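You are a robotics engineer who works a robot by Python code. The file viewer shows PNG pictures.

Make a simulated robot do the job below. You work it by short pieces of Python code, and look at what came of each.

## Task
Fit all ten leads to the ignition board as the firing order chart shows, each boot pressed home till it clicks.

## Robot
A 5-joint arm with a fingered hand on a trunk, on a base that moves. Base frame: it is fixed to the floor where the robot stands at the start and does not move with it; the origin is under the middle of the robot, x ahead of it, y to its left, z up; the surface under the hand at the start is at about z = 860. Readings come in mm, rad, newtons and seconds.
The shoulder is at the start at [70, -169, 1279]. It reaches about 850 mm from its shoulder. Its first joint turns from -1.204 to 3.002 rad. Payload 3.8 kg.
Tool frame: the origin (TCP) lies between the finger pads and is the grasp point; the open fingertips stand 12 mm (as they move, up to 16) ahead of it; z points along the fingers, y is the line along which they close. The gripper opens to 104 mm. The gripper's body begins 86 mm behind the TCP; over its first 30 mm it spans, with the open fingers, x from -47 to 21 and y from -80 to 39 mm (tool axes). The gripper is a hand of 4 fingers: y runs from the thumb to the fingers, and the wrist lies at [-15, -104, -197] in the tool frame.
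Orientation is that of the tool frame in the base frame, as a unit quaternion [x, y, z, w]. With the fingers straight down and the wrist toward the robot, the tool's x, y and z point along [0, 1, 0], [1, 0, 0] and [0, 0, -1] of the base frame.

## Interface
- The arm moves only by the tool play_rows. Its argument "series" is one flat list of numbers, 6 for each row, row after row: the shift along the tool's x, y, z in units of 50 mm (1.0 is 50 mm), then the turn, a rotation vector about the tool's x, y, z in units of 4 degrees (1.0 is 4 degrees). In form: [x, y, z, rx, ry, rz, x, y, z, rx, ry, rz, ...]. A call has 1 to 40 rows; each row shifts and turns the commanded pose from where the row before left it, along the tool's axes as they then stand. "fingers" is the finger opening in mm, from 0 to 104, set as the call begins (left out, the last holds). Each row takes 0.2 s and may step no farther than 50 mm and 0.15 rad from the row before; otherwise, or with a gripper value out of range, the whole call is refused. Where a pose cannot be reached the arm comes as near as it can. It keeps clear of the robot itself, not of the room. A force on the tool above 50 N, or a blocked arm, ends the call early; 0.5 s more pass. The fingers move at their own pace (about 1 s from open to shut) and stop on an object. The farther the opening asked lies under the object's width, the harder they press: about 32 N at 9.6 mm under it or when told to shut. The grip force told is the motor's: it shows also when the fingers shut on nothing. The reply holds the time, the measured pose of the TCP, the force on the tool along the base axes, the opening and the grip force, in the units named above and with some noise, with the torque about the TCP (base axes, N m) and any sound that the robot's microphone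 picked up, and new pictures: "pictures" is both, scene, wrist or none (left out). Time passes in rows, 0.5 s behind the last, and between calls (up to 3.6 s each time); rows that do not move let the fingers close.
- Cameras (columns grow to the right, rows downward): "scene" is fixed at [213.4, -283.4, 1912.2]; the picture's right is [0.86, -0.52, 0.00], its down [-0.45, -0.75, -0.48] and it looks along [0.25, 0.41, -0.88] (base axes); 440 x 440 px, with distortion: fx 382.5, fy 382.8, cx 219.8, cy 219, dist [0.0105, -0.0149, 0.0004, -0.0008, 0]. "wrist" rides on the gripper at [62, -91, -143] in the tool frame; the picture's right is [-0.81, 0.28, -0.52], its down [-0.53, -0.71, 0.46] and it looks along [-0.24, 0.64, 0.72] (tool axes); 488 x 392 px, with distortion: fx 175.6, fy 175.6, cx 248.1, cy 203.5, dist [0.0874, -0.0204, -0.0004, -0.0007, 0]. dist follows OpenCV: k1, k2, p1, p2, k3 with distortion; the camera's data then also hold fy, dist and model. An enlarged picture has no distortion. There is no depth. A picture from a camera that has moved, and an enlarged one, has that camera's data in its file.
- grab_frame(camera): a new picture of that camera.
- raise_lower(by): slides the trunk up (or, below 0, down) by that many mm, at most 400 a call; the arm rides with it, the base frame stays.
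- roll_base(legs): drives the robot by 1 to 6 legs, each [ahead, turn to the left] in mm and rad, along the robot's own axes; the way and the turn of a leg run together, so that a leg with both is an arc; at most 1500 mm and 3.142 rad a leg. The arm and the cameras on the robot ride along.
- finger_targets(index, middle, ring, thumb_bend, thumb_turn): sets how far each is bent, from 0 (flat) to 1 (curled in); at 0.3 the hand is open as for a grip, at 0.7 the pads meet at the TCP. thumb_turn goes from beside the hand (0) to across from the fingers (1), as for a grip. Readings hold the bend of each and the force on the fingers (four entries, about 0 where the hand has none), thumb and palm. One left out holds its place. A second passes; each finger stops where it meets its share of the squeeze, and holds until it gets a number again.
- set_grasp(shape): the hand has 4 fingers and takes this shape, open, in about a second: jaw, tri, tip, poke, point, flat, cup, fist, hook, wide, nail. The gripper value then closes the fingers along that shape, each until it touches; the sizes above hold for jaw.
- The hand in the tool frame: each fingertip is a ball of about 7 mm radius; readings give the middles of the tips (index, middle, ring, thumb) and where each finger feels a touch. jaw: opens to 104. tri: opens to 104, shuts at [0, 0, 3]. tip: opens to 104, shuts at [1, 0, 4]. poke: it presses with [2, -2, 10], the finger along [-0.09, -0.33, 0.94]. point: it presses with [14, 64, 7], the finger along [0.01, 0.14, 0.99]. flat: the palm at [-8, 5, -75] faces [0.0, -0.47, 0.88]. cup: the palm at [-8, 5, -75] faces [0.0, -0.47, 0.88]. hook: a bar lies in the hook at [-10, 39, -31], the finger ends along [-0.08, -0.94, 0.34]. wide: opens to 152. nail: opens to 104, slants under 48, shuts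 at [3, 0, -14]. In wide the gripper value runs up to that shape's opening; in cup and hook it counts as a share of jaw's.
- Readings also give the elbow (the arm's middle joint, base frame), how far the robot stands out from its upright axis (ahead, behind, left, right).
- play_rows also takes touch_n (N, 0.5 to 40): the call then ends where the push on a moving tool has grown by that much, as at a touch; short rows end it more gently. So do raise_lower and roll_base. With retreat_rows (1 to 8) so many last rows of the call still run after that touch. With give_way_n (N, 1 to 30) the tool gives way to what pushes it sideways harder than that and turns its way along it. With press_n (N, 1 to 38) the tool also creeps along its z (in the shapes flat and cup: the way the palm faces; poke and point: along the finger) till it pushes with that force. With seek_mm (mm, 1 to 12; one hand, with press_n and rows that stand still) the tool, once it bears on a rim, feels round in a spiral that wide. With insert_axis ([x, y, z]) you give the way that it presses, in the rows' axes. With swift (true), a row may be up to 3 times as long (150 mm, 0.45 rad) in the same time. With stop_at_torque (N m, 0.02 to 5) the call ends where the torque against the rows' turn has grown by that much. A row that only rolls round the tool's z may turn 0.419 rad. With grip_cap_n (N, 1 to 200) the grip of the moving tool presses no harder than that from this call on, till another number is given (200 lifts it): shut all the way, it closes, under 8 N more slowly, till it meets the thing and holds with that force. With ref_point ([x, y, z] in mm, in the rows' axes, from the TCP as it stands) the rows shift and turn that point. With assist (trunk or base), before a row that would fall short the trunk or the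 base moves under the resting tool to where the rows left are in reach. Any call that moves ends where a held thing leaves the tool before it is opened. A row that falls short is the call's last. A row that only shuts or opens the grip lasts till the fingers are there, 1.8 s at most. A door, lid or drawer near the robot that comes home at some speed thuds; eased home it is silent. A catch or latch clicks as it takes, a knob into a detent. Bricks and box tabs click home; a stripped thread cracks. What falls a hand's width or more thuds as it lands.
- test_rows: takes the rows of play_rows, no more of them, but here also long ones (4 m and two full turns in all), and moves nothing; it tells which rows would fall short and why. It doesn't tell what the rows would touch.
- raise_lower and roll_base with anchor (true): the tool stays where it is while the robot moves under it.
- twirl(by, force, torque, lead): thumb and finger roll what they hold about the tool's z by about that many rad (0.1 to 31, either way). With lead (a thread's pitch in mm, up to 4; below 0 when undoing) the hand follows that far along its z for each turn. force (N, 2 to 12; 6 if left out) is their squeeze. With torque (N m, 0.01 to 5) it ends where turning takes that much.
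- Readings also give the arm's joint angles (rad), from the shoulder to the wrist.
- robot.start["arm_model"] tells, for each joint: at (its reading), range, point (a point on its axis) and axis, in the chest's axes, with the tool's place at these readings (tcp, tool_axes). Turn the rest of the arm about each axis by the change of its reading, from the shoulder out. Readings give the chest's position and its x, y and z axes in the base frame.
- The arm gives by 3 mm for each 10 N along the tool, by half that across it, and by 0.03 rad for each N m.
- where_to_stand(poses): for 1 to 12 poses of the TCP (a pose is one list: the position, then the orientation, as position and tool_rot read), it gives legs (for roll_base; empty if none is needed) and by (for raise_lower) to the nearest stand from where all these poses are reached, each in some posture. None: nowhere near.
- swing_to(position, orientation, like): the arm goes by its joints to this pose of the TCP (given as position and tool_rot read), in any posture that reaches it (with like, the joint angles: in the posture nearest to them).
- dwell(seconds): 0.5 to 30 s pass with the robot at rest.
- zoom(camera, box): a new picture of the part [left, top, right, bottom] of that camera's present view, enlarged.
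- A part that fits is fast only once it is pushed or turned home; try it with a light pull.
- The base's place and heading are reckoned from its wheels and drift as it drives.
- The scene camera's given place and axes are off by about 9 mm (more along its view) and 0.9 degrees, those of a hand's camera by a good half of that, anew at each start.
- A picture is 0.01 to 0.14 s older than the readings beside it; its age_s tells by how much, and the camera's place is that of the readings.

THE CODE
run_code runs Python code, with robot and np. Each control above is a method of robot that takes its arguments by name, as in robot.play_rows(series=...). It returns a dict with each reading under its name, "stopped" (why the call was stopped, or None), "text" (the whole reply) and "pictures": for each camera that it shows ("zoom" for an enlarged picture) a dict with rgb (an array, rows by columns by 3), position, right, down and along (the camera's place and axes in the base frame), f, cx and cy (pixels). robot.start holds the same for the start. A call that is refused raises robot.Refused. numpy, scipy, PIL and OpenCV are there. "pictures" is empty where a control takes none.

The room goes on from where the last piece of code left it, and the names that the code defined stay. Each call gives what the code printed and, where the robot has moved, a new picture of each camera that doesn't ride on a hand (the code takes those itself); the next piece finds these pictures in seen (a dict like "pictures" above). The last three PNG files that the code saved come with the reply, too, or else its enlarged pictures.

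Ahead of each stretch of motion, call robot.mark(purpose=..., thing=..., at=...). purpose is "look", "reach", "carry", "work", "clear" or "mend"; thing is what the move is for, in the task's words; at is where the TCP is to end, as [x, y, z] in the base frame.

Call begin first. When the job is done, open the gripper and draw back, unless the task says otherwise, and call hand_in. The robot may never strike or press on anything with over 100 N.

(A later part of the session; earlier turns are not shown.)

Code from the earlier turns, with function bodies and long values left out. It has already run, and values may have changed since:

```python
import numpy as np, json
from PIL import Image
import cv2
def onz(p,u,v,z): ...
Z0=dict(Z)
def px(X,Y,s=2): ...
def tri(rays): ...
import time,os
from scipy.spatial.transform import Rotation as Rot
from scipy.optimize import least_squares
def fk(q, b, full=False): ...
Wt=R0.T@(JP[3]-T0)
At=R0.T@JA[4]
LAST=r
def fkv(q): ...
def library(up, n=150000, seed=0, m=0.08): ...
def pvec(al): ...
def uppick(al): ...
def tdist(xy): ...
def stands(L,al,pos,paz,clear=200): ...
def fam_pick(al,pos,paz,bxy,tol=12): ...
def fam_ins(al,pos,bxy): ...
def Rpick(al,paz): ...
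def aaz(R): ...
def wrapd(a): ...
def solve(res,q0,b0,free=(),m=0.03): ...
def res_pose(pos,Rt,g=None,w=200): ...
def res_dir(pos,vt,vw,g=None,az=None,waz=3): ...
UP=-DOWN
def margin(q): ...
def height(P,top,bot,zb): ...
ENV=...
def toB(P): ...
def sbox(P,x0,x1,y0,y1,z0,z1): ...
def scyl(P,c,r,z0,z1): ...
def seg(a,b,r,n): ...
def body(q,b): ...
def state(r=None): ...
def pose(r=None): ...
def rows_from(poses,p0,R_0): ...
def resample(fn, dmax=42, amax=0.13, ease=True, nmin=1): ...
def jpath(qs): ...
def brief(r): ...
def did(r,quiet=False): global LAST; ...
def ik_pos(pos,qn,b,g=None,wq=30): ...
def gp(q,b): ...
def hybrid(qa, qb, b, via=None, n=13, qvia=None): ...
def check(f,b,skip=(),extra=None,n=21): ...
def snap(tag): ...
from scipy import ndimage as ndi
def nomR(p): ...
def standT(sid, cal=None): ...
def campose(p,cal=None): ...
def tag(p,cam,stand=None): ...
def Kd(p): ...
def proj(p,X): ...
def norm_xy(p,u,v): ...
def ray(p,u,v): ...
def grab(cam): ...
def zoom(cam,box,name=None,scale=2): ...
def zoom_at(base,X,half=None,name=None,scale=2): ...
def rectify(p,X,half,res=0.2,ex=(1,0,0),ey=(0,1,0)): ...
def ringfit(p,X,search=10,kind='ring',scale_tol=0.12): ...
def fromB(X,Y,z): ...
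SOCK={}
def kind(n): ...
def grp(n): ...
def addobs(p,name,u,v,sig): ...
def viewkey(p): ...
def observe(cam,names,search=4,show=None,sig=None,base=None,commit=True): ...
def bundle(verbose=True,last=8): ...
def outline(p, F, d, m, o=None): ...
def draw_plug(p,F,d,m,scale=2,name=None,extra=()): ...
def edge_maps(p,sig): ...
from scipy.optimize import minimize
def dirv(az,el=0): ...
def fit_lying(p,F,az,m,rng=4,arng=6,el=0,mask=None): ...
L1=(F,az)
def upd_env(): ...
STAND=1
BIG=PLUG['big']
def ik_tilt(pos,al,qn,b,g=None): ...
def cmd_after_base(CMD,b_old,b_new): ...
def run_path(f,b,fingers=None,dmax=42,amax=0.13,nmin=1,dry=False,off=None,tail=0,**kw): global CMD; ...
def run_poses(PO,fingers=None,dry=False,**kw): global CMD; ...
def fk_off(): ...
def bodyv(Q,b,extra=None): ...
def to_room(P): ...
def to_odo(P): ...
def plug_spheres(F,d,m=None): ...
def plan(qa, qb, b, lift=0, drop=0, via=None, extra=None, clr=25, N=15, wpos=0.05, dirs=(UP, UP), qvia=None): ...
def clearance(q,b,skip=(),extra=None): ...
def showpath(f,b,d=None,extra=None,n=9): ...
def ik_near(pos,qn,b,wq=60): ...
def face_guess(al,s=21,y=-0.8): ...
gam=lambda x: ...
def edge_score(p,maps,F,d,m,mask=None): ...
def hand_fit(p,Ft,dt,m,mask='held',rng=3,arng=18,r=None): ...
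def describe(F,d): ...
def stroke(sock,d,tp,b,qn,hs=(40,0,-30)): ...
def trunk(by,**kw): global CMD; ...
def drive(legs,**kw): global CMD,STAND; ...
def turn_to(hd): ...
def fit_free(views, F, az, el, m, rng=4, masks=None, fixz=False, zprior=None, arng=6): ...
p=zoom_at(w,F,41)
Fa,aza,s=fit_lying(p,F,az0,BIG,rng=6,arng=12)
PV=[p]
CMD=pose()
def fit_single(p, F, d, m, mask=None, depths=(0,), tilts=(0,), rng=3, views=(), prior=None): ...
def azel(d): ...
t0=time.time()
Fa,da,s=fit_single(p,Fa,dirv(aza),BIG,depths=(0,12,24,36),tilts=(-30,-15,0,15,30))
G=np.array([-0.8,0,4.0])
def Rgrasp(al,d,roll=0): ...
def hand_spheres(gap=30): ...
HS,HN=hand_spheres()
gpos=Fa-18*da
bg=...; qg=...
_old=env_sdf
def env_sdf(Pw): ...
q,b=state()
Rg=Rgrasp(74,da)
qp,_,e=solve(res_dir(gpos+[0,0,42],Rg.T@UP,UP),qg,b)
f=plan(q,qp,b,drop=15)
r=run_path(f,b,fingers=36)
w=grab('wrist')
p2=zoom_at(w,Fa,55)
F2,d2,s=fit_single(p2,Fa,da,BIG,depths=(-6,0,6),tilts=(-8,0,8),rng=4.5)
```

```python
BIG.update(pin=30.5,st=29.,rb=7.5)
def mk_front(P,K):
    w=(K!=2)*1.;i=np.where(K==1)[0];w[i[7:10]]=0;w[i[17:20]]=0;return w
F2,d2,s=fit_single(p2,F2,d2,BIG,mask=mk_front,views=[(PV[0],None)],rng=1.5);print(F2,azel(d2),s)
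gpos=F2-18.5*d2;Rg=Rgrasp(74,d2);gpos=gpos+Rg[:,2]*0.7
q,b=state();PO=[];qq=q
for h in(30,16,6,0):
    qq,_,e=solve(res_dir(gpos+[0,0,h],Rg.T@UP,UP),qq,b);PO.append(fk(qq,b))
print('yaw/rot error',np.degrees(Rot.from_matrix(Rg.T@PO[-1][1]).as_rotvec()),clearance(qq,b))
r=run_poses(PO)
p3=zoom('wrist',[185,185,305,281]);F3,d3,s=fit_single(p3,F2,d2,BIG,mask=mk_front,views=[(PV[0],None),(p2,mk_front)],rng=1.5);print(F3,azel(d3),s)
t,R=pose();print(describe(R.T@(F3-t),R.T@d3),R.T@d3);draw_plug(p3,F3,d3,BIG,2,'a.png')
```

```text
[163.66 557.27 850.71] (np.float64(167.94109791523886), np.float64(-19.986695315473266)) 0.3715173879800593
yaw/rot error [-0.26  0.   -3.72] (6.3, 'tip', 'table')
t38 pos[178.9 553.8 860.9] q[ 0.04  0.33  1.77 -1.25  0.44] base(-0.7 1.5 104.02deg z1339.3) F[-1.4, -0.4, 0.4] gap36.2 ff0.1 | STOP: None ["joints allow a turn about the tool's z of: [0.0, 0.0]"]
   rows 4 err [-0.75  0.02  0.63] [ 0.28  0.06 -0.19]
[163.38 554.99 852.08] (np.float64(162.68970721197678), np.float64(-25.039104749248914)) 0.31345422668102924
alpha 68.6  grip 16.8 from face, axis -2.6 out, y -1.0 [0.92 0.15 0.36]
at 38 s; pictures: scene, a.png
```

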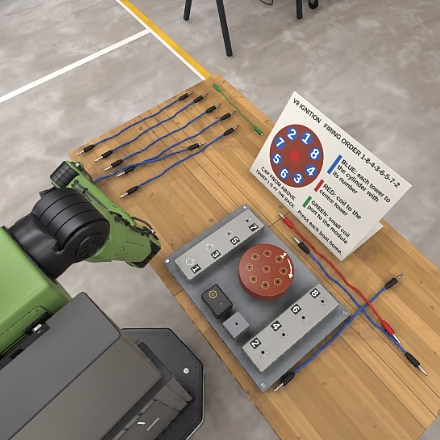

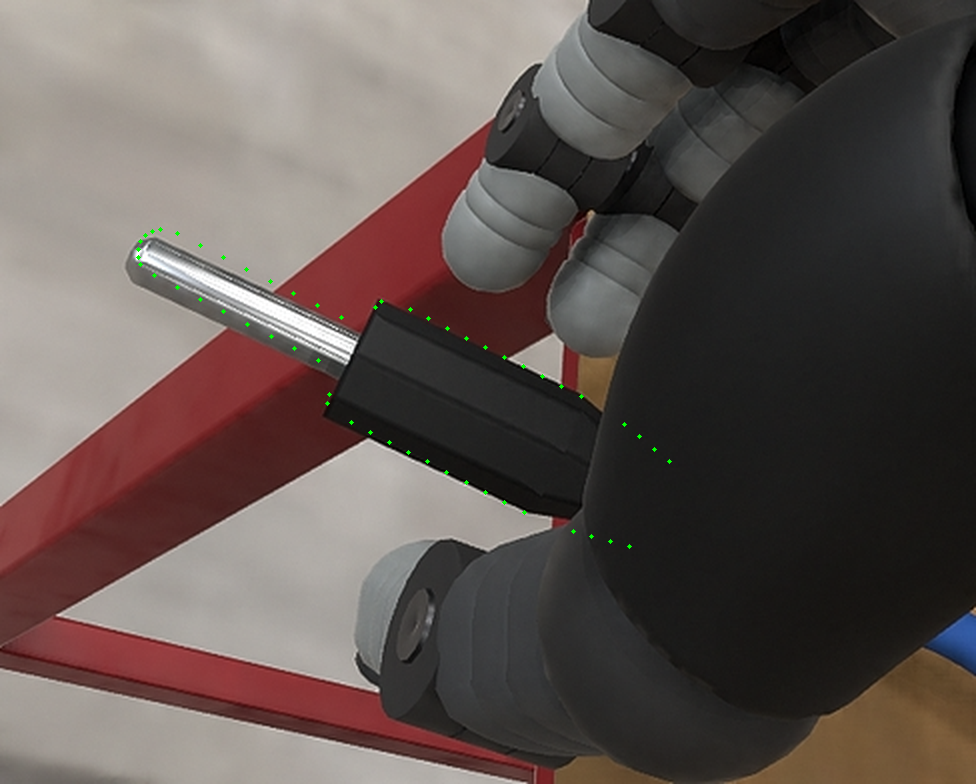

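```python
V=[PV[0],p2,p3]
for sel in([0,1,2],[1,2],[0,2]):
    T_,e1=tri([ray(V[i],*px(*[(457,218),(293,327),(150,261)][i])) for i in sel])
    F_,e2=tri([ray(V[i],*px(*[(482,399.5),(492,398),(351.5,356.5)][i])) for i in sel])
    d_=(T_-F_)/np.linalg.norm(T_-F_);print(T_,np.round(e1,2),F_,np.round(e2,2),np.linalg.norm(T_-F_),azel(d_));print('  ',describe(R.T@(F_-t),R.T@d_),R.T@d_,'at pinch',R.T@(F_-18*d_-t))
```

```text
[138.41 561.17 841.91] [0.34 0.97 1.2 ] [162.72 555.67 851.85] [0.6  1.35 1.16] 26.83715780234649 (np.float64(167.23522636584926), np.float64(-21.74209033182433))
   alpha 72.1  grip 17.9 from face, axis -1.7 out, y -0.4 [0.95 0.08 0.31] at pinch [-0.22 -1.78  2.41]
[141.62 568.16 827.11] [0.05 0.05] [168.65 562.9  836.88] [0.24 0.24] 29.21473990747666 (np.float64(169.00259228946882), np.float64(-19.54038624587497))
   alpha 74.4  grip 18.8 from face, axis 14.7 out, y 7.7 [0.96 0.05 0.27] at pinch [-4.26  6.81 18.3 ]
[138.17 559.21 843.76] [0.52 0.52] [162.12 553.58 853.55] [0.19 0.19] 26.484718202549825 (np.float64(166.77040191373396), np.float64(-21.6761747081247))
   alpha 72.2  grip 17.4 from face, axis -3.3 out, y -2.6 [0.95 0.08 0.3 ] at pinch [-0.04 -4.08  0.73]
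at 38 s; pictures: none, as the robot has not moved
```

```python
BIG.update(pin=30.,rp=3.0,rc=8.0,st=28.,L=40.,re=4.8,rb=7.7,h=7.4)
def model_edges(o,F,d,u,m):
    # visible outline samples: point, tangent, outward hint, kind (0 pin side,1 boot side,2 taper,3 tip,4 face rim,5 inner boot edge), s along axis
    w_=np.cross(d,u);an=np.radians(22.5+45*np.arange(8));rad=np.outer(np.cos(an),u)+np.outer(np.sin(an),w_)
    fn=np.outer(np.cos(an+np.pi/8),u)+np.outer(np.sin(an+np.pi/8),w_)   # facet k lies between corners k and k+1
    ap=m['rc']*np.cos(np.pi/8);vis=np.array([(o-(F-d*14+fn[k]*ap))@fn[k]>0 for k in range(8)]);E=[]
    sl=(m['rc']-m['re'])*np.cos(np.pi/8)/(m['L']-m['st']);tv=np.array([(o-(F-d*m['st']+fn[k]*ap))@(fn[k]-d*sl)>0 for k in range(8)])
    for k in range(8):
        if vis[k]!=vis[k-1]:
            for s in np.linspace(1.5,m['st']-1.5,13): E.append((F-d*s+rad[k]*m['rc'],d,rad[k],1,-s))
        elif vis[k]:
            for s in np.linspace(3,m['st']-3,8): E.append((F-d*s+rad[k]*m['rc'],d,np.cross(d,rad[k]),5,-s))
        if tv[k]!=tv[k-1]:
            a=F-d*m['st']+rad[k]*m['rc'];b_=F-d*m['L']+rad[k]*m['re']
            for s in np.linspace(.2,.85,5): E.append((a+(b_-a)*s,b_-a,rad[k],2,-m['st']-s*12))
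    fv=(o-F)@d>0;n=np.cross(d,F-o);n/=np.linalg.norm(n)
    for k in range(8):
        if vis[k]!=fv:
            a=F+rad[k]*m['rc'];b_=F+rad[(k+1)%8]*m['rc']
            for s in(.2,.5,.8):
                P=a+(b_-a)*s
                if m['rp']+.7<abs((P-F)@n)<m['rc']-1.3: E.append((P,b_-a,d,4,0))
    for sg in(1,-1):
        for s in np.linspace(min(4,m['pin']/4),m['pin']-m['rp']-1,10 if m['pin']>20 else 4): E.append((F+d*s+sg*n*m['rp'],d,sg*n,0,s))
    c=F+d*(m['pin']-m['rp']);vv=(c-o)/np.linalg.norm(c-o);e=d-vv*(d@vv);e/=np.linalg.norm(e)
    for a in np.linspace(-.9,.9,7): r_=e*np.cos(a)+n*np.sin(a);E.append((c+r_*m['rp'],np.cross(vv,r_),r_,3,m['pin']))
    return [np.array(x) for x in zip(*E)]
def find_edges(p,I,E,win,m,valid=None):
    P,T,Nh,K,S=E;uv=proj(p,np.vstack([P,P+T/np.linalg.norm(T,axis=1)[:,None]*.5,P+Nh*.5]));n=len(P);a=uv[:n];t=uv[n:2*n]-a;t/=np.linalg.norm(t,axis=1)[:,None]+1e-9
    nn=np.c_[-t[:,1],t[:,0]];nn*=np.sign(((uv[2*n:]-a)*nn).sum(1)+1e-9)[:,None]
    o,R=campose(p);k=p['f']/((P[0]-o)@R[:,2]);off=np.arange(-win*k-1.5,win*k+1.6,0.5);ts=np.linspace(-.5,.5,5)*k
    pts=a[:,None,None]+nn[:,None,None]*off[None,:,None,None]+t[:,None,None]*(ts[None,None,:]*np.where((K==3)|(K==4),.4,np.where(K==5,2.5,1.2))[:,None,None])[...,None]
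    prof=np.stack([ndi.map_coordinates(I[...,c],[pts[...,1],pts[...,0]],order=1,mode='nearest').mean(2) for c in range(3)],-1)
    g=ndi.gaussian_filter1d(prof,1.6,axis=1,order=1)*2
    boot=(K==1)|(K==2)|(K==4)
    if m.get('dark',True): sb=np.maximum(g.sum(-1)/3,0)
    else: sb=np.linalg.norm(g,axis=-1)/1.73
    ch=g-g.mean(-1,keepdims=True)
    sp=np.linalg.norm(ch,axis=-1)*1.0+np.minimum(np.abs(g.mean(-1)),6)*0.45   # the pin is grey: colour edges count most
    sc=np.where(boot[:,None],sb,np.where((K==5)[:,None],np.abs(g.mean(-1))*3,sp))*np.exp(-(off/(win*k))**2*.5)
    i=np.clip(sc[:,3:-3].argmax(1)+3,3,len(off)-4);r=np.arange(n);y0,y1,y2=sc[r,i-1],sc[r,i],sc[r,i+1]
    dx=np.clip(.5*(y0-y2)/(y0-2*y1+y2-1e-9),-1,1);sh=off[i]+dx*.5
    w=np.clip(y1/3,0,1)*((i>3)&(i<len(off)-4))*np.array([.6,1,1,1,1.5,.6])[K]
    H,W=I.shape[:2];w=w*((a[:,0]>3)&(a[:,0]<W-4)&(a[:,1]>3)&(a[:,1]<H-4))
    if valid is not None: w=w*valid(P,K,S,p)
    return a+nn*sh[:,None],nn,w,k
def icp(views,F,d,u,m,prior=None,wins=(2.5,1.5,1.0,0.7,0.7),verbose=False):
    # views: list of (picture, valid); prior(F,d,u)->residuals
    Is=[ndi.gaussian_filter(p['rgb'].astype(float),(.5,.5,0)) for p,_ in views]
    u=u-d*(u@d);u/=np.linalg.norm(u)
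    for win in wins:
        D=[]
        for (p,valid),I in zip(views,Is):
            E=model_edges(campose(p)[0],F,d,u,m);D.append((p,E)+find_edges(p,I,E,win,m,valid))
        def un(x): Rr=Rot.from_rotvec(x[3:]/25).as_matrix();return F+x[:3],Rr
        def f(x,raw=False):
            Fn,Rr=un(x);r=[]
            for p,E,tg,nn,w,k in D:
                P=E[0]-F;rot=P@Rr.T
                # the pin's outline does not roll with the plug
                sw=Rot.from_rotvec((x[3:]-d*(x[3:]@d))/25).as_matrix();pin=(E[3]==0)|(E[3]==3);rot[pin]=P[pin]@sw.T
                r.append((((proj(p,Fn+rot)-tg)*nn).sum(1)/k)*(w/0.12 if not raw else 1))
            if raw: return r
            return np.r_[np.concatenate(r),x/np.array([8,8,8,6,6,6])]
        def ff(x):
            r=f(x);r=np.sign(r)*np.sqrt(2*np.log1p(r*r/2*(0.7/win)**2))*(1 if win<1.1 else 1.5)
            if prior is not None: Fn,Rr=un(x);r=np.r_[r,prior(Fn,Rr@d,Rr@u)]
            return r
        x=least_squares(ff,np.zeros(6),max_nfev=15).x;raw=f(x,True);F,Rr=un(x);d=Rr@d;u=Rr@u
    w=np.concatenate([q[4] for q in D]);e=np.concatenate(raw);good=(w>.2)&(np.abs(e)<.25)
    return F,d,u,dict(n=int(good.sum()),of=int((w>0).sum()),rms=float(np.sqrt((e[good]**2).mean())) if good.any() else 9,D=D,raw=raw)
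def draw_icp(p,F,d,u,m,name,scale=2,valid=None,extra=(),gamma=0.7):
    im=(255*(p['rgb'].astype(float)/255)**gamma).astype(np.uint8)
    im=np.array(Image.fromarray(im).resize((int(im.shape[1]*scale),int(im.shape[0]*scale)),Image.LANCZOS))
    E=model_edges(campose(p)[0],F,d,u,m);ok=np.ones(len(E[0])) if valid is None else valid(E[0],E[3],E[4],p)
    for (a,b_),k,o_ in zip((proj(p,E[0])+.5)*scale-.5,E[3],ok):
        if o_>0: cv2.circle(im,(int(round(a)),int(round(b_))),max(1,int(scale)),(0,255,0) if k!=5 else(0,200,255),-1)
    for X in extra:
        a,b_=(proj(p,X)[0]+.5)*scale-.5;cv2.drawMarker(im,(int(round(a)),int(round(b_))),(255,0,255),cv2.MARKER_CROSS,int(7*scale),1)
    if name: Image.fromarray(im).save(name)
    return im
vfront=lambda smax:(lambda P,K,S,p:(S>-smax)*1.)
# check of the model on a plug that lies on the table
p=Z0['plugz'];Fs,ds,us,inf=icp([(p,None)],L1[0],dirv(181),UP,BIG,prior=lambda F,d,u:np.r_[(F[2]-867.4)/.1,d[2]/.003]);print(Fs,azel(ds),us,inf['n'],inf['of'],inf['rms'])
E=inf['D'][0][1]
for k in range(6): print(k,np.round(np.median(inf['raw'][0][E[3]==k]),2),end='; ')
draw_icp(p,Fs,ds,us,BIG,'a.png')
for P_,vv in((p3,vfront(22)),(p2,vfront(20)),(PV[0],None)):
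    F0=onz(P_,*px(*{id(p3):(351.5,356.5),id(p2):(492,398),id(PV[0]):(482,399.5)}[id(P_)]),846)
    Fx,dx,ux,inf=icp([(P_,vv)],F0,dirv(168,-20.5),UP,BIG);print('\n',Fx,np.round(azel(dx),1),ux,inf['n'],inf['of'],round(inf['rms'],3),describe(R.T@(Fx-t),R.T@dx))
    if P_ is p3: draw_icp(P_,Fx,dx,ux,BIG,'b.png',valid=vv);F3,d3,u3=Fx,dx,ux
```

```text
[286.56 389.68 867.4 ] (np.float64(-178.40698796707983), np.float64(0.08373612476897137)) [0.   0.05 1.  ] 78 83 0.07804649322751019
0 -0.02; 1 -0.05; 2 -0.0; 3 0.14; 4 -0.04; 5 -0.12; 
 [164.65 557.18 846.75] [170.  -18.1] [-0.31  0.01  0.95] 66 73 0.072 alpha 75.9  grip 18.1 from face, axis 4.9 out, y 1.4

 [165.   559.36 846.63] [170.2 -18. ] [-0.31  0.01  0.95] 59 67 0.073 alpha 75.9  grip 18.1 from face, axis 5.0 out, y 3.6

 [162.79 559.08 848.44] [170.8 -17.5] [-0.3  -0.    0.95] 84 85 0.083 alpha 76.4  grip 19.6 from face, axis 2.8 out, y 3.0
at 38 s; pictures: a.png, b.png
```

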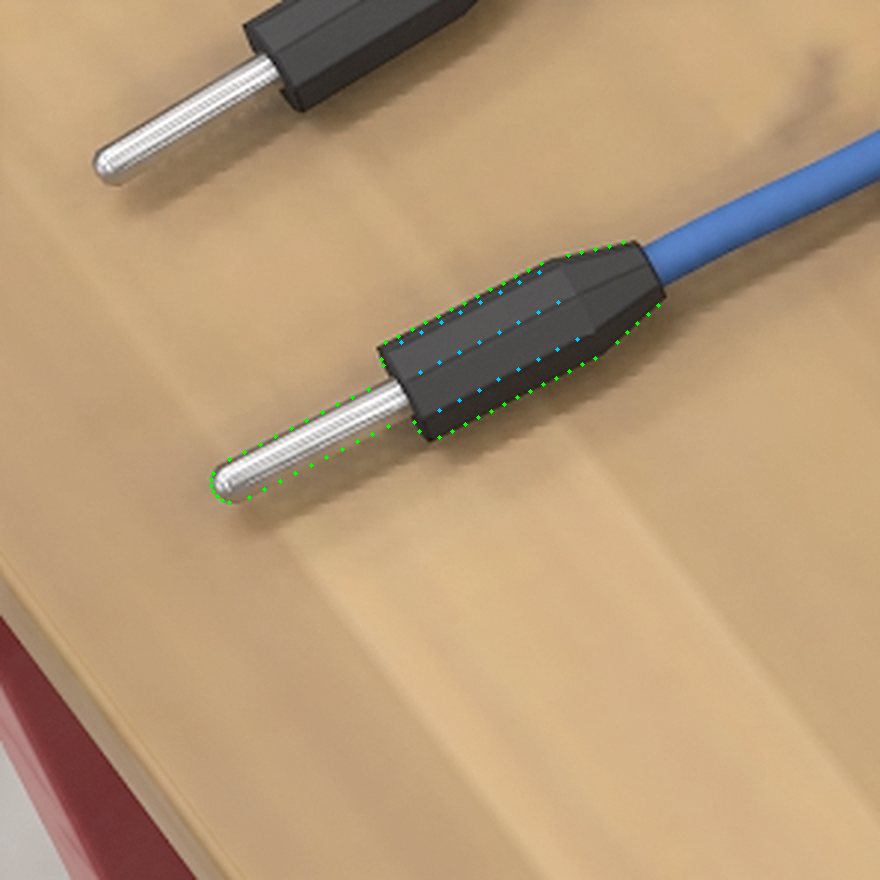

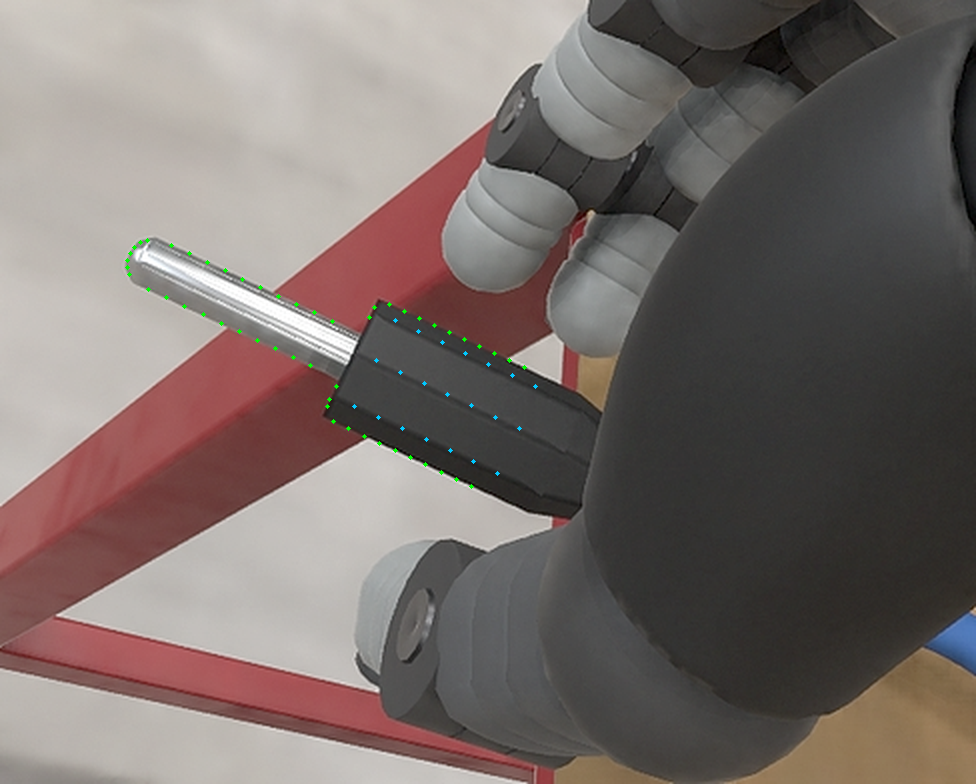

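```python
def goto_g(gpos,up_t=None,g=None,vt=None,vw=None,qn=None):
    # posture that puts tool point g at gpos (odometry frame), correcting the model's offset against the reading
    q,b=state();off=pose()[0]-fk(q,b)[0]
    if vt is None: vt,vw=up_t,UP
    qq,_,e=solve(res_dir(np.array(gpos)-off,vt,vw,g),q if qn is None else qn,b);t,R=fk(qq,b);return qq,(t+off,R),e
t,R=pose();print(CMD[0]-t,fk_off())
gpos=F3-18.5*d3+R[:,2]*0.5
qq,P1,e=goto_g(gpos,R.T@UP);P1=(P1[0]+CMD[0]-t,P1[1])
r=run_poses([P1])
robot.mark(purpose='mend',thing='dropped blue lead, overhanging boot',at=np.round(pose()[0]).tolist())
r=did(robot.play_rows(series=[0]*6,fingers=0,grip_cap_n=40));print(r['finger forces'],r['fingertips'])
def held(Ft,dt,ut,m=None,name=None,smax=11,box=(180,180,300,276),extra=(),wins=(3,2,1.2,.8,.7),quiet=False):
    m=m or BIG;t,R=pose();B,o=standT(STAND);t=B@t+o;R=B@R;p=zoom('wrist',box)
    pr=lambda F,d,u:np.r_[((R.T@(F-18*d-t))[1]-YMID)/1.0,(R.T@d)[1]/0.06]
    vv=lambda P,K,S,p:((S>-smax)|((S>-smax-3)&(((P-t)@R)[:,1]>-2)&(K==1)))*1.
    F,d,u,inf=icp([(p,vv)],R@Ft+t,R@dt,R@ut,m,pr,wins)
    if name: draw_icp(p,F,d,u,m,name,valid=vv,extra=extra)
    Ft,dt,ut=R.T@(F-t),R.T@d,R.T@u
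    if not quiet: print(describe(Ft,dt),'dy %.3f roll %.0f tilt %.1f fit %d/%d'%(dt[1],np.degrees(np.arcsin(ut[1])),np.degrees(np.arccos(-d[2])),inf['n'],inf['of']))
    return Ft,dt,ut
YMID=-0.8
t,R=pose();HP=held(R.T@(F3-t),R.T@d3,R.T@u3,name='a.png')
```

```text
[ 0.75 -0.02 -0.63] (array([0.74, 0.02, 0.01]), array([0.08, 0.14, 0.03]))
t38 pos[181.5 554.2 855.7] q[ 0.04  0.33  1.76 -1.24  0.44] base(-0.7 1.7 104.02deg z1339.2) F[-0.6, 0.9, 0.0] gap36.2 ff0.1 | STOP: None ["joints allow a turn about the tool's z of: [0.0, 0.0]"]
   rows 1 err [-0.2  -0.09  0.41] [-0.15 -0.22 -0.23]
t40 pos[181.7 554.3 855.7] q[ 0.04  0.33  1.76 -1.24  0.44] base(-0.6 1.6 104.02deg z1339.2) F[0.0, -0.8, 0.2] gap7.7 ff32.0 | STOP: None ['mean force: [-0.12, -0.23, 0.07]', 'touch: [[8.7, 6.3, 3.8], [-7.5, 5.5, 2.9], -, [2.7, -10.0, 2.3]]', "joints allow a turn about the tool's z of: [0.0, 0.0]"]
[16.8, 15.3, 0.0, 0.0, 31.9, 0.0] [[9.6, 9.7, 4.2], [-9.2, 9.1, 3.5], [-25.2, -6.6, -60.5], [1.5, -14.1, 2.3]]
alpha 70.9  grip 18.9 from face, axis 2.2 out, y 1.0 dy 0.122 roll 2 tilt 66.9 fit 25/43
at 41 s; pictures: scene, a.png
```

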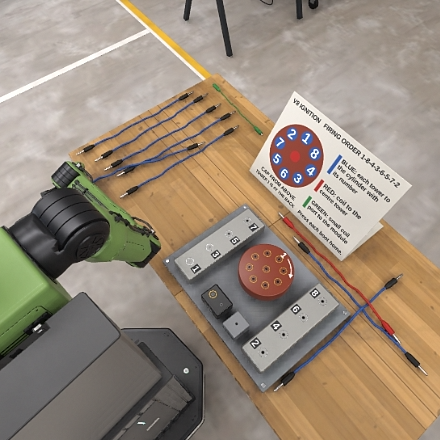

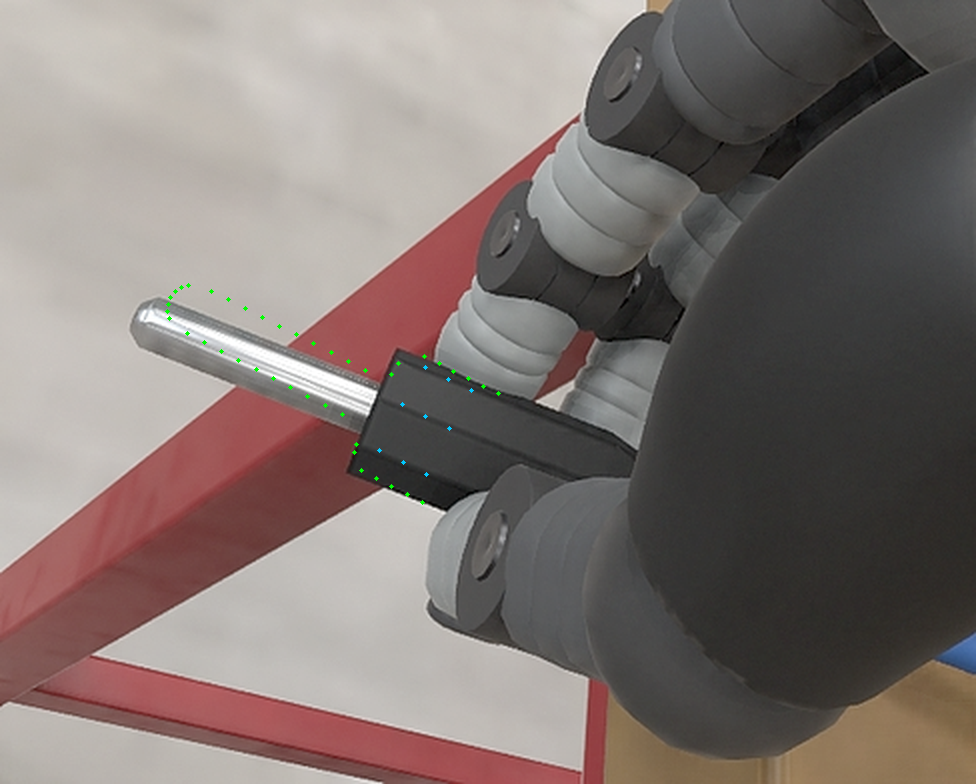

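```python
def held(Ft,dt,ut,m=None,name=None,smax=11,box=(180,180,300,276),extra=(),quiet=False,wide=True,p=None):
    m=m or BIG;t,R=pose();B,o=standT(STAND);t=B@t+o;R=B@R;p=p or zoom('wrist',box)
    ft=np.array(LAST['fingertips']);ym=((ft[0,1]+(ft[1,1] if LAST['shape']=='tri' else ft[0,1]))/2+ft[3,1])/2
    pr=lambda F,d,u:np.r_[((R.T@(F-18*d-t))[1]-ym)/1.2,(R.T@d)[1]/0.06]
    vv=lambda P,K,S,p:((S>-smax)|((S>-26)&(((P-t)@R)[:,1]>ym+1)&(K==1))|((S>-18)&(K==5)))*1.
    starts=[(Ft,dt)]
    if wide:
        d0=dt*[1,0,1];d0/=np.linalg.norm(d0);F0=Ft.copy();F0[1]=ym
        F0,d0,_,_=hand_fit(p,F0,d0,m,rng=3,arng=12);starts.append((F0,d0))
        starts+=[(F0,Rot.from_rotvec([0,a,0]).apply(d0)) for a in(-.04,.04)]
    best=None
    for F0,d0 in starts:
        for rl in((0,) if not wide else(0,15,-15)):
            F,d,u,inf=icp([(p,vv)],R@F0+t,R@d0,R@Rot.from_rotvec(d0*np.radians(rl)).apply(ut),m,pr,(2,1.2,.8,.7))
            if best is None or inf['n']-20*inf['rms']>best[3]['n']-20*best[3]['rms']: best=(F,d,u,inf)
            if inf['n']>0.9*inf['of']: break
        if best[3]['n']>0.9*best[3]['of']: break
    F,d,u,inf=best
    if name: draw_icp(p,F,d,u,m,name,valid=vv,extra=extra)
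    Ft,dt,ut=R.T@(F-t),R.T@d,R.T@u;global PH;PH=p
    if not quiet: print(describe(Ft,dt),'(mid %.1f) dy %.3f roll %.0f tilt %.1f fit %d/%d %.2f'%(ym,dt[1],np.degrees(np.arcsin(ut[1])),np.degrees(np.arccos(-d[2])),inf['n'],inf['of'],inf['rms']),'tip',Ft+m['pin']*dt)
    return Ft,dt,ut
t0=time.time();HP=held(R.T@(F3-t),R.T@d3,R.T@u3,name='a.png');print(time.time()-t0)
q,b=state();F1,d1,_=HP;tp=F1+30*d1;EX=plug_spheres(F1,d1)
for hd in(22,26,29,32):
    bb=np.array([b[0],b[1],np.radians(hd),b[3]]);o=stroke(to_odo(SOCK['t1']),d1,tp,bb,[-0.3,0.2,2.2,-0.6,-1.0])
    print(hd,' | '.join('%s a%.0f e%.0f'%(np.round(x[0],2),x[2],x[1]) for x in(o[0],o[2])),clearance(o[2][0],bb,('tip',)))
```

```text
alpha 65.5  grip 18.4 from face, axis -3.6 out, y -3.7 (mid -2.4) dy -0.007 roll 3 tilt 61.4 fit 55/60 0.12 tip [44.67 -3.88 20.78]
1.9263429641723633
22 [-0.12  0.08  2.27 -0.92 -1.21] a21 e0 | [-0.2   0.07  2.08 -0.65 -1.22] a21 e0 (7.5, 'finger', 'cap')
26 [-0.18  0.27  2.31 -0.9  -1.02] a23 e0 | [-0.25  0.23  2.11 -0.62 -1.06] a25 e0 (7.5, 'finger', 'cap')
29 [-0.24  0.44  2.33 -0.85 -0.85] a26 e0 | [-0.31  0.37  2.13 -0.58 -0.93] a28 e0 (7.5, 'finger', 'cap')
32 [-0.37  0.73  2.33 -0.71 -0.58] a34 e0 | [-0.39  0.55  2.13 -0.49 -0.76] a34 e0 (7.5, 'finger', 'cap')
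at 41 s; pictures: a.png
```

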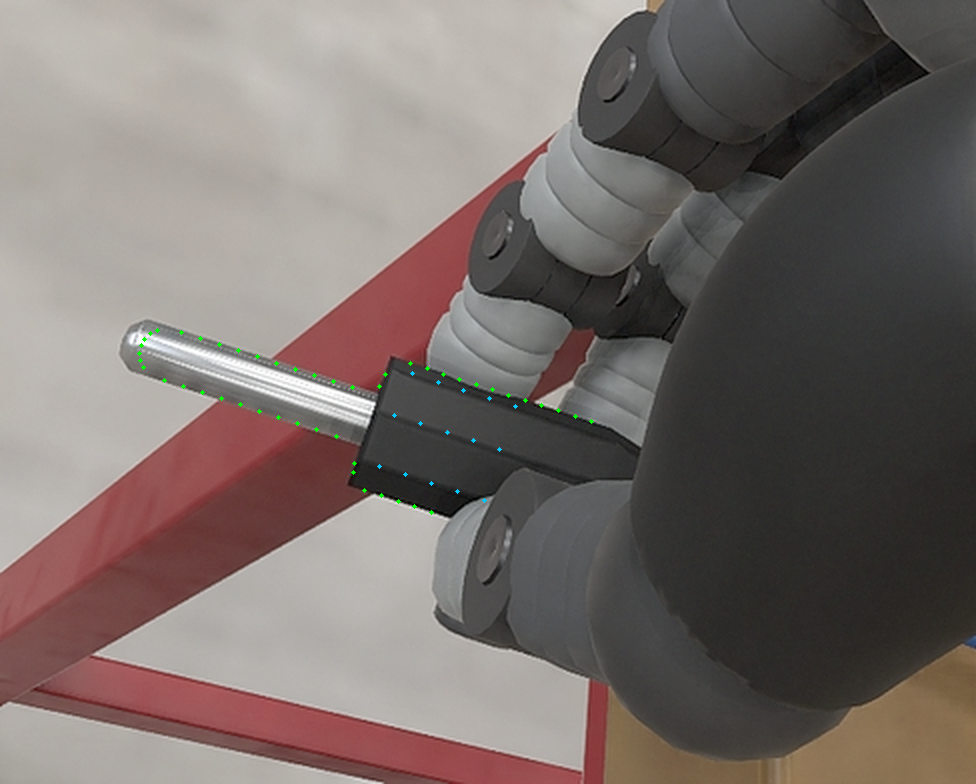

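```python
P_old=PH
r=did(robot.dwell(seconds=1.0));print(r['finger forces'],r['fingertips'])
def held(Ft,dt,ut,m=None,name=None,smax=11,box=(180,180,300,276),extra=(),quiet=False,wide=True,p=None):
    m=m or BIG;t,R=pose();B,o=standT(STAND);t=B@t+o;R=B@R;p=p or zoom('wrist',box)
    ft=np.array(LAST['fingertips']);ym=((ft[0,1]+(ft[1,1] if LAST['shape']=='tri' else ft[0,1]))/2+ft[3,1])/2
    pr=lambda F,d,u:np.r_[((R.T@(F-18*d-t))[1]-ym)/2.0,(R.T@d)[1]/0.2]
    vv=lambda P,K,S,p:((S>-smax)|((S>-26)&(((P-t)@R)[:,1]>ym+1)&(K==1))|((S>-18)&(K==5)))*1.
    F0,d0=R@Ft+t,R@dt;starts=[(F0,d0)]
    if wide:
        def mask(P,K):
            w=(K!=2)*1.;i=np.where(K==1)[0];w[i[5:10]]=0;w[i[15:20]]=0;return w
        Fh,dh,_,(F0,d0)=hand_fit(p,Ft,dt,m,rng=3,arng=10)
        O=campose(p)[0];n=np.cross(d0,F0-O);n/=np.linalg.norm(n)
        starts+=[(F0,Rot.from_rotvec(n*a).apply(d0)) for a in(0,-.12,.12,-.24,.24)]
    best=None;sc_=lambda i:i['n']+2*i['ntip']-20*i['rms']
    for F0,d0 in starts:
        F,d,u,inf=icp([(p,vv)],F0,d0,R@ut,m,pr,(2.5,1.5,1.0,.7,.7))
        K=inf['D'][0][1][3];inf['ntip']=int(((K==3)&(np.abs(inf['raw'][0])<.3)&(inf['D'][0][4]>.2)).sum())
        if best is None or sc_(inf)>sc_(best[3]): best=(F,d,u,inf)
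    F,d,u,inf=best
    if name: draw_icp(p,F,d,u,m,name,valid=vv,extra=extra)
    Ft,dt,ut=R.T@(F-t),R.T@d,R.T@u;global PH;PH=p
    if not quiet: print(describe(Ft,dt),'(mid %.1f) dy %.3f roll %.0f tilt %.1f fit %d/%d tip %d %.2f'%(ym,dt[1],np.degrees(np.arcsin(ut[1])),np.degrees(np.arccos(-d[2])),inf['n'],inf['of'],inf['ntip'],inf['rms']),'tip',Ft+m['pin']*dt)
    return Ft,dt,ut
HP0=held(*HP,p=P_old)
HP=held(*HP0,name='a.png')
```

```text
t42 pos[181.6 554.4 855.8] q[ 0.04  0.33  1.76 -1.24  0.45] base(-0.7 1.6 104.02deg z1339.3) F[-0.5, 0.1, 0.0] gap6.6 ff22.2 | STOP: None ['mean force: [-0.04, -0.2, 0.13]', 'touch: [[9.8, 5.1, 4.0], [-6.3, 5.9, 3.0], -, [0.3, -10.5, 2.1]]']
[13.8, 16.1, 0.0, 0.1, 29.4, 0.1] [[11.1, 9.2, 4.0], [-7.6, 10.0, 3.5], [-24.6, -3.7, -65.9], [0.0, -15.1, 2.5]]
alpha 72.9  grip 19.6 from face, axis -2.6 out, y -4.7 (mid -2.8) dy -0.084 roll 3 tilt 68.8 fit 56/61 tip 7 0.10 tip [46.96 -7.18 15.97]
alpha 70.1  grip 18.8 from face, axis -2.7 out, y -4.6 (mid -2.8) dy -0.081 roll 1 tilt 66.1 fit 55/61 tip 7 0.09 tip [45.64 -7.05 17.93]
at 42 s; pictures: scene, a.png
```

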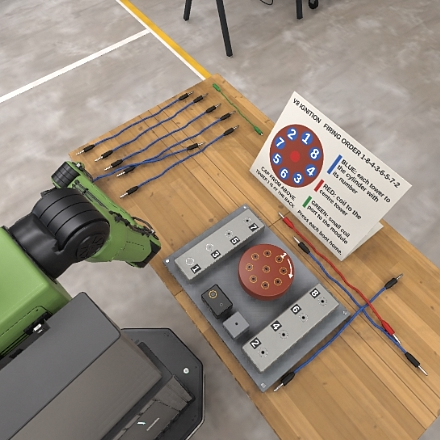

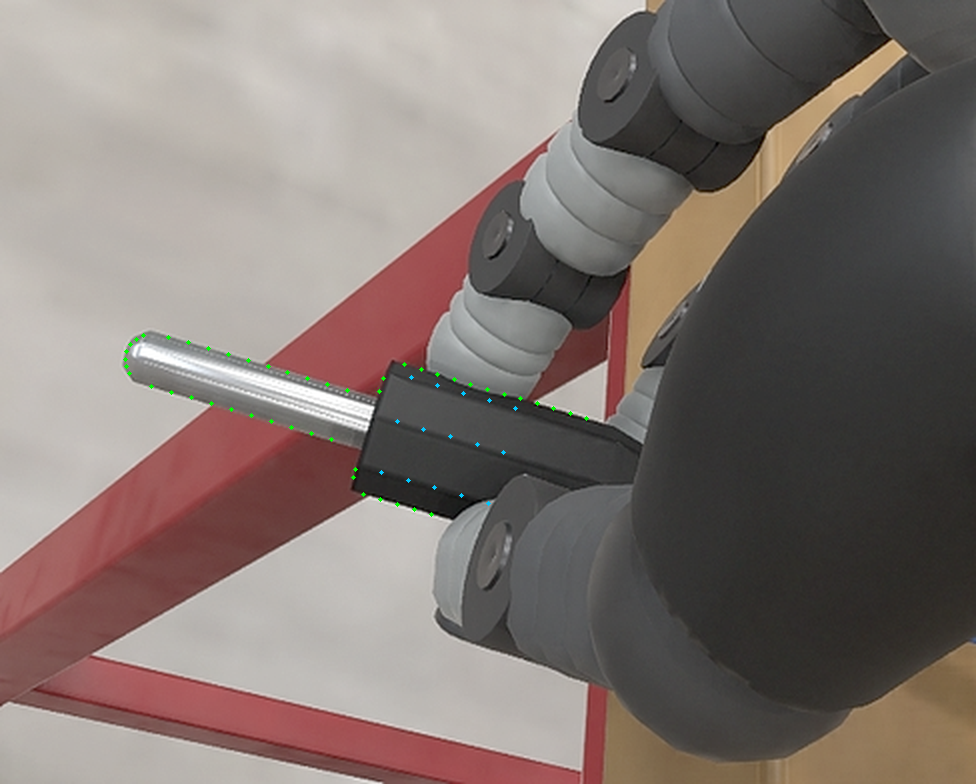

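```python
r=did(robot.dwell(seconds=0.5));print(r['finger forces'],r['fingertips'],r['bend'])
HP=held(*HP,name='a.png',wide=False)
```

```text
t43 pos[181.6 554.4 855.7] q[ 0.04  0.33  1.76 -1.24  0.45] base(-0.7 1.6 104.02deg z1339.2) F[0.2, 0.0, 0.1] gap9.3 ff21.9 | STOP: None ['mean force: [0.37, 0.06, 0.06]', 'touch: [[4.6, 5.8, 3.9], [-11.7, 3.1, 0.6], -, [-0.2, -9.7, 1.3]]']
[13.3, 9.3, 0.0, 0.0, 19.7, 0.1] [[4.0, 9.9, 2.9], [-14.6, 6.1, 1.9], [-24.6, -3.7, -65.9], [0.0, -15.1, 2.5]] [0.67, 0.71, 1.0, 0.63, 1.0]
alpha 79.9  grip 18.9 from face, axis -5.1 out, y -6.5 (mid -3.5) dy -0.127 roll 11 tilt 76.0 fit 25/53 tip 0 0.13 tip [ 47.29 -10.33   7.34]
at 43 s; pictures: scene, a.png
```

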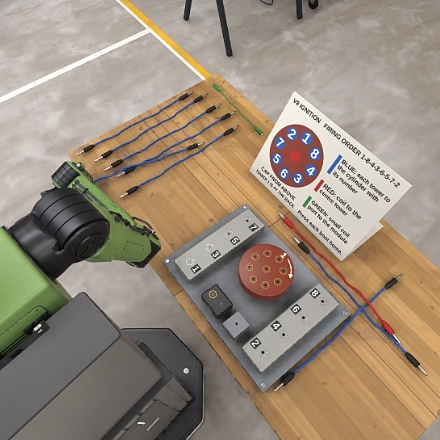

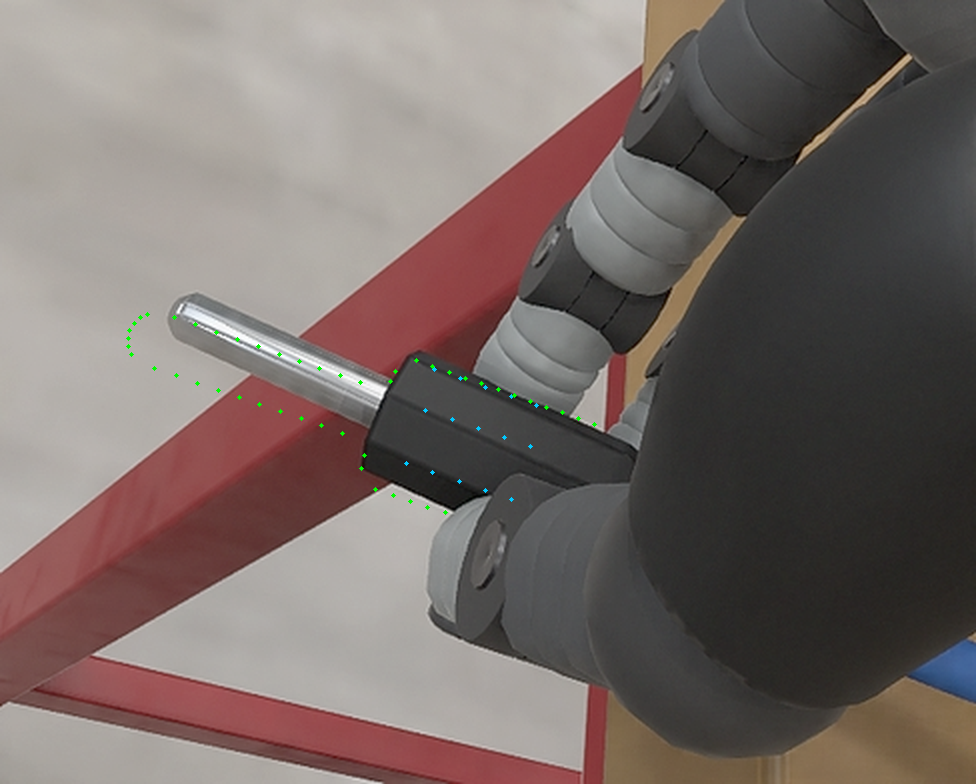

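```python
r=did(robot.play_rows(series=[0]*12,fingers=28));print(r['fingertips'])
p=zoom('wrist',[180,180,300,276]);t,R=pose()
def free_fit(p,F,d,u,m=None,smax=22,name=None,views=(),prior=None,rng=3,depths=(-6,0,6),tilts=(-8,0,8)):
    m=m or BIG
    def mk(P,K):
        w=(K!=2)*1. if smax<35 else np.ones(len(K));i=np.where(K==1)[0];k=int(np.clip((smax-3)/22*9+1,2,10));w[i[k:10]]=0;w[i[10+k:20]]=0;return w
    F1,d1,s=fit_single(p,F,d,m,mask=mk,depths=depths,tilts=tilts,rng=rng);best=None;vv=vfront(smax)
    for F0,d0 in((F1,d1),(F,d)):
        for rl in(0,22):
            o=icp([(p,vv)]+list(views),F0,d0,Rot.from_rotvec(d0*np.radians(rl)).apply(u),m,prior)
            K=o[3]['D'][0][1][3];o[3]['ntip']=int(((K==3)&(np.abs(o[3]['raw'][0])<.3)&(o[3]['D'][0][4]>.2)).sum());o[3]['sc']=o[3]['n']+2*o[3]['ntip']-30*o[3]['rms']
            if best is None or o[3]['sc']>best[3]['sc']: best=o
    F,d,u,inf=best;print('plug',F,np.round(azel(d),1),'u',u,'fit %d/%d tip %d %.2f'%(inf['n'],inf['of'],inf['ntip'],inf['rms']))
    if name: draw_icp(p,F,d,u,m,name,valid=vv)
    return F,d,u
F3,d3,u3=free_fit(p,F3,d3,u3,smax=18,name='a.png');print(describe(R.T@(F3-t),R.T@d3),R.T@d3,R.T@u3)
```

```text
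t44 pos[181.6 554.4 855.9] q[ 0.04  0.33  1.76 -1.24  0.45] base(-0.7 1.6 104.02deg z1339.3) F[0.3, -1.4, 0.2] gap28.9 ff0.2 | STOP: None ['mean force: [-0.23, 0.36, -0.17]', "joints allow a turn about the tool's z of: [0.0, 0.0]"]
[[8.3, 20.4, 3.9], [-9.1, 20.1, 4.5], [-24.7, -7.2, -54.5], [0.0, -22.4, 3.9]]
plug [162.77 551.89 845.83] [172.  -19.9] u [-0.32  0.13  0.94] fit 53/57 tip 7 0.10
alpha 74.3  grip 20.3 from face, axis -0.8 out, y -5.2 [ 0.96 -0.    0.27] [ 0.27  0.08 -0.96]
at 44 s; pictures: scene, a.png
```

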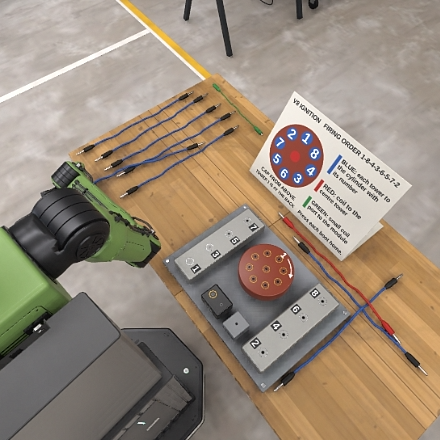

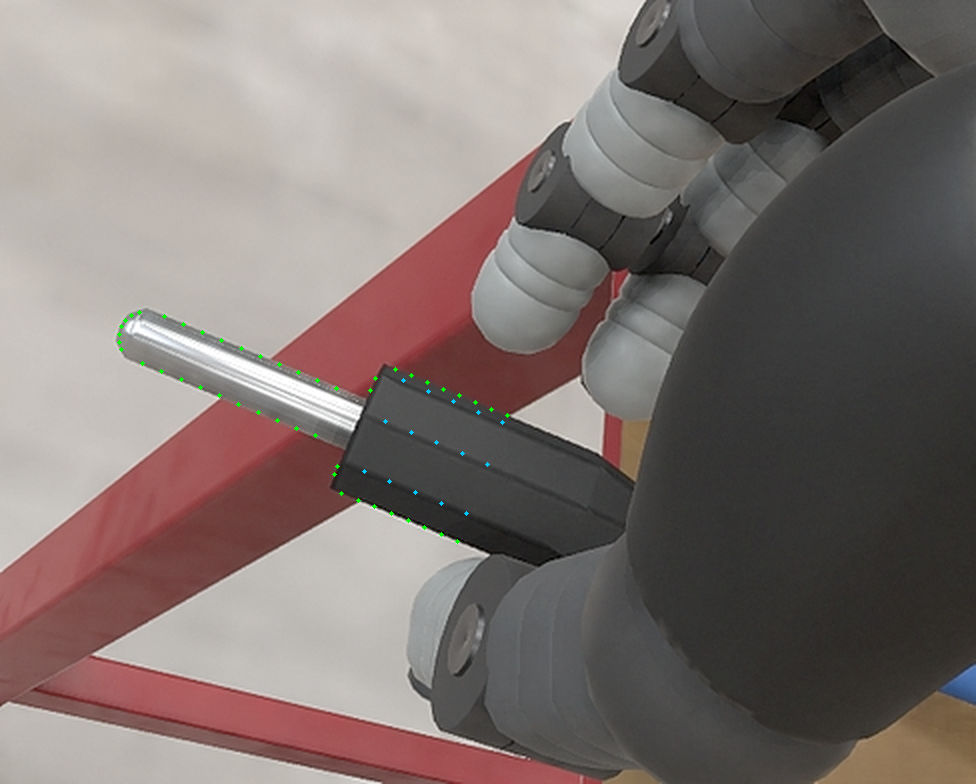

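```python
def nudge(dv,**kw):
    # small shift of the hand (odometry frame) along the arm's own manifold, keeping the tilt
    t,R=pose();qq,P1,e=goto_g(t+R@G+np.array(dv),R.T@UP);return run_poses([(P1[0]+CMD[0]-t,P1[1])],**kw)
t,R=pose();gpos=F3-17*d3+R[:,1]*0.9
r=nudge(gpos-(t+R@G))
t,R=pose();HP=(R.T@(F3-t),R.T@d3,R.T@u3)
r=did(robot.play_rows(series=[0]*6,fingers=0,grip_cap_n=12));print(r['finger forces'],r['fingertips'])
HP=held(*HP,name='a.png')
r=did(robot.dwell(seconds=2.5));print(r['finger forces'],r['fingertips'])
HP=held(*HP,name='b.png')
```

```text
t45 pos[177.2 551.4 856. ] q[ 0.04  0.32  1.77 -1.24  0.43] base(-0.8 1.3 104.02deg z1339.3) F[0.2, 0.4, 0.1] gap29.2 ff0.1 | STOP: None ["joints allow a turn about the tool's z of: [0.0, 0.0]"]
   rows 1 err [-0.55  0.81  1.07] [-0.08 -0.11  0.05]
t47 pos[177.  551.5 855.6] q[ 0.04  0.32  1.77 -1.24  0.43] base(-0.7 1.6 104.02deg z1339.2) F[0.3, -0.1, 0.0] gap8.7 ff11.8 | STOP: None ['mean force: [0.02, 0.09, -0.1]', 'touch: [[7.8, 5.3, 6.3], [-9.2, 6.0, 2.8], -, [-0.2, -9.8, 2.4]]', "joints allow a turn about the tool's z of: [0.0, 0.0]"]
[6.8, 5.5, 0.0, 0.0, 12.5, 0.0] [[9.2, 9.9, 5.3], [-9.5, 10.6, 4.2], [-25.2, -7.0, -60.8], [0.1, -14.8, 2.7]]
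alpha 71.9  grip 15.3 from face, axis -0.2 out, y -4.8 (mid -2.3) dy -0.035 roll 10 tilt 67.7 fit 60/62 tip 7 0.11 tip [42.19 -5.86 17.85]
t49 pos[177.  551.5 855.6] q[ 0.04  0.32  1.77 -1.24  0.43] base(-0.7 1.6 104.02deg z1339.2) F[-0.4, 0.0, 0.2] gap8.7 ff12.1 | STOP: None ['mean force: [-0.01, -0.01, -0.04]', 'touch: [[8.2, 4.7, 7.0], [-9.1, 5.8, 3.4], -, [-0.4, -10.1, 2.9]]']
[6.8, 5.4, 0.1, 0.0, 12.5, 0.1] [[9.2, 9.9, 5.3], [-9.5, 10.6, 4.2], [-25.9, -4.9, -65.3], [0.1, -14.8, 2.7]]
alpha 71.5  grip 15.3 from face, axis -0.1 out, y -4.7 (mid -2.3) dy -0.034 roll 10 tilt 67.4 fit 60/62 tip 7 0.12 tip [42.05 -5.76 18.23]
at 49 s; pictures: scene, a.png, b.png
```

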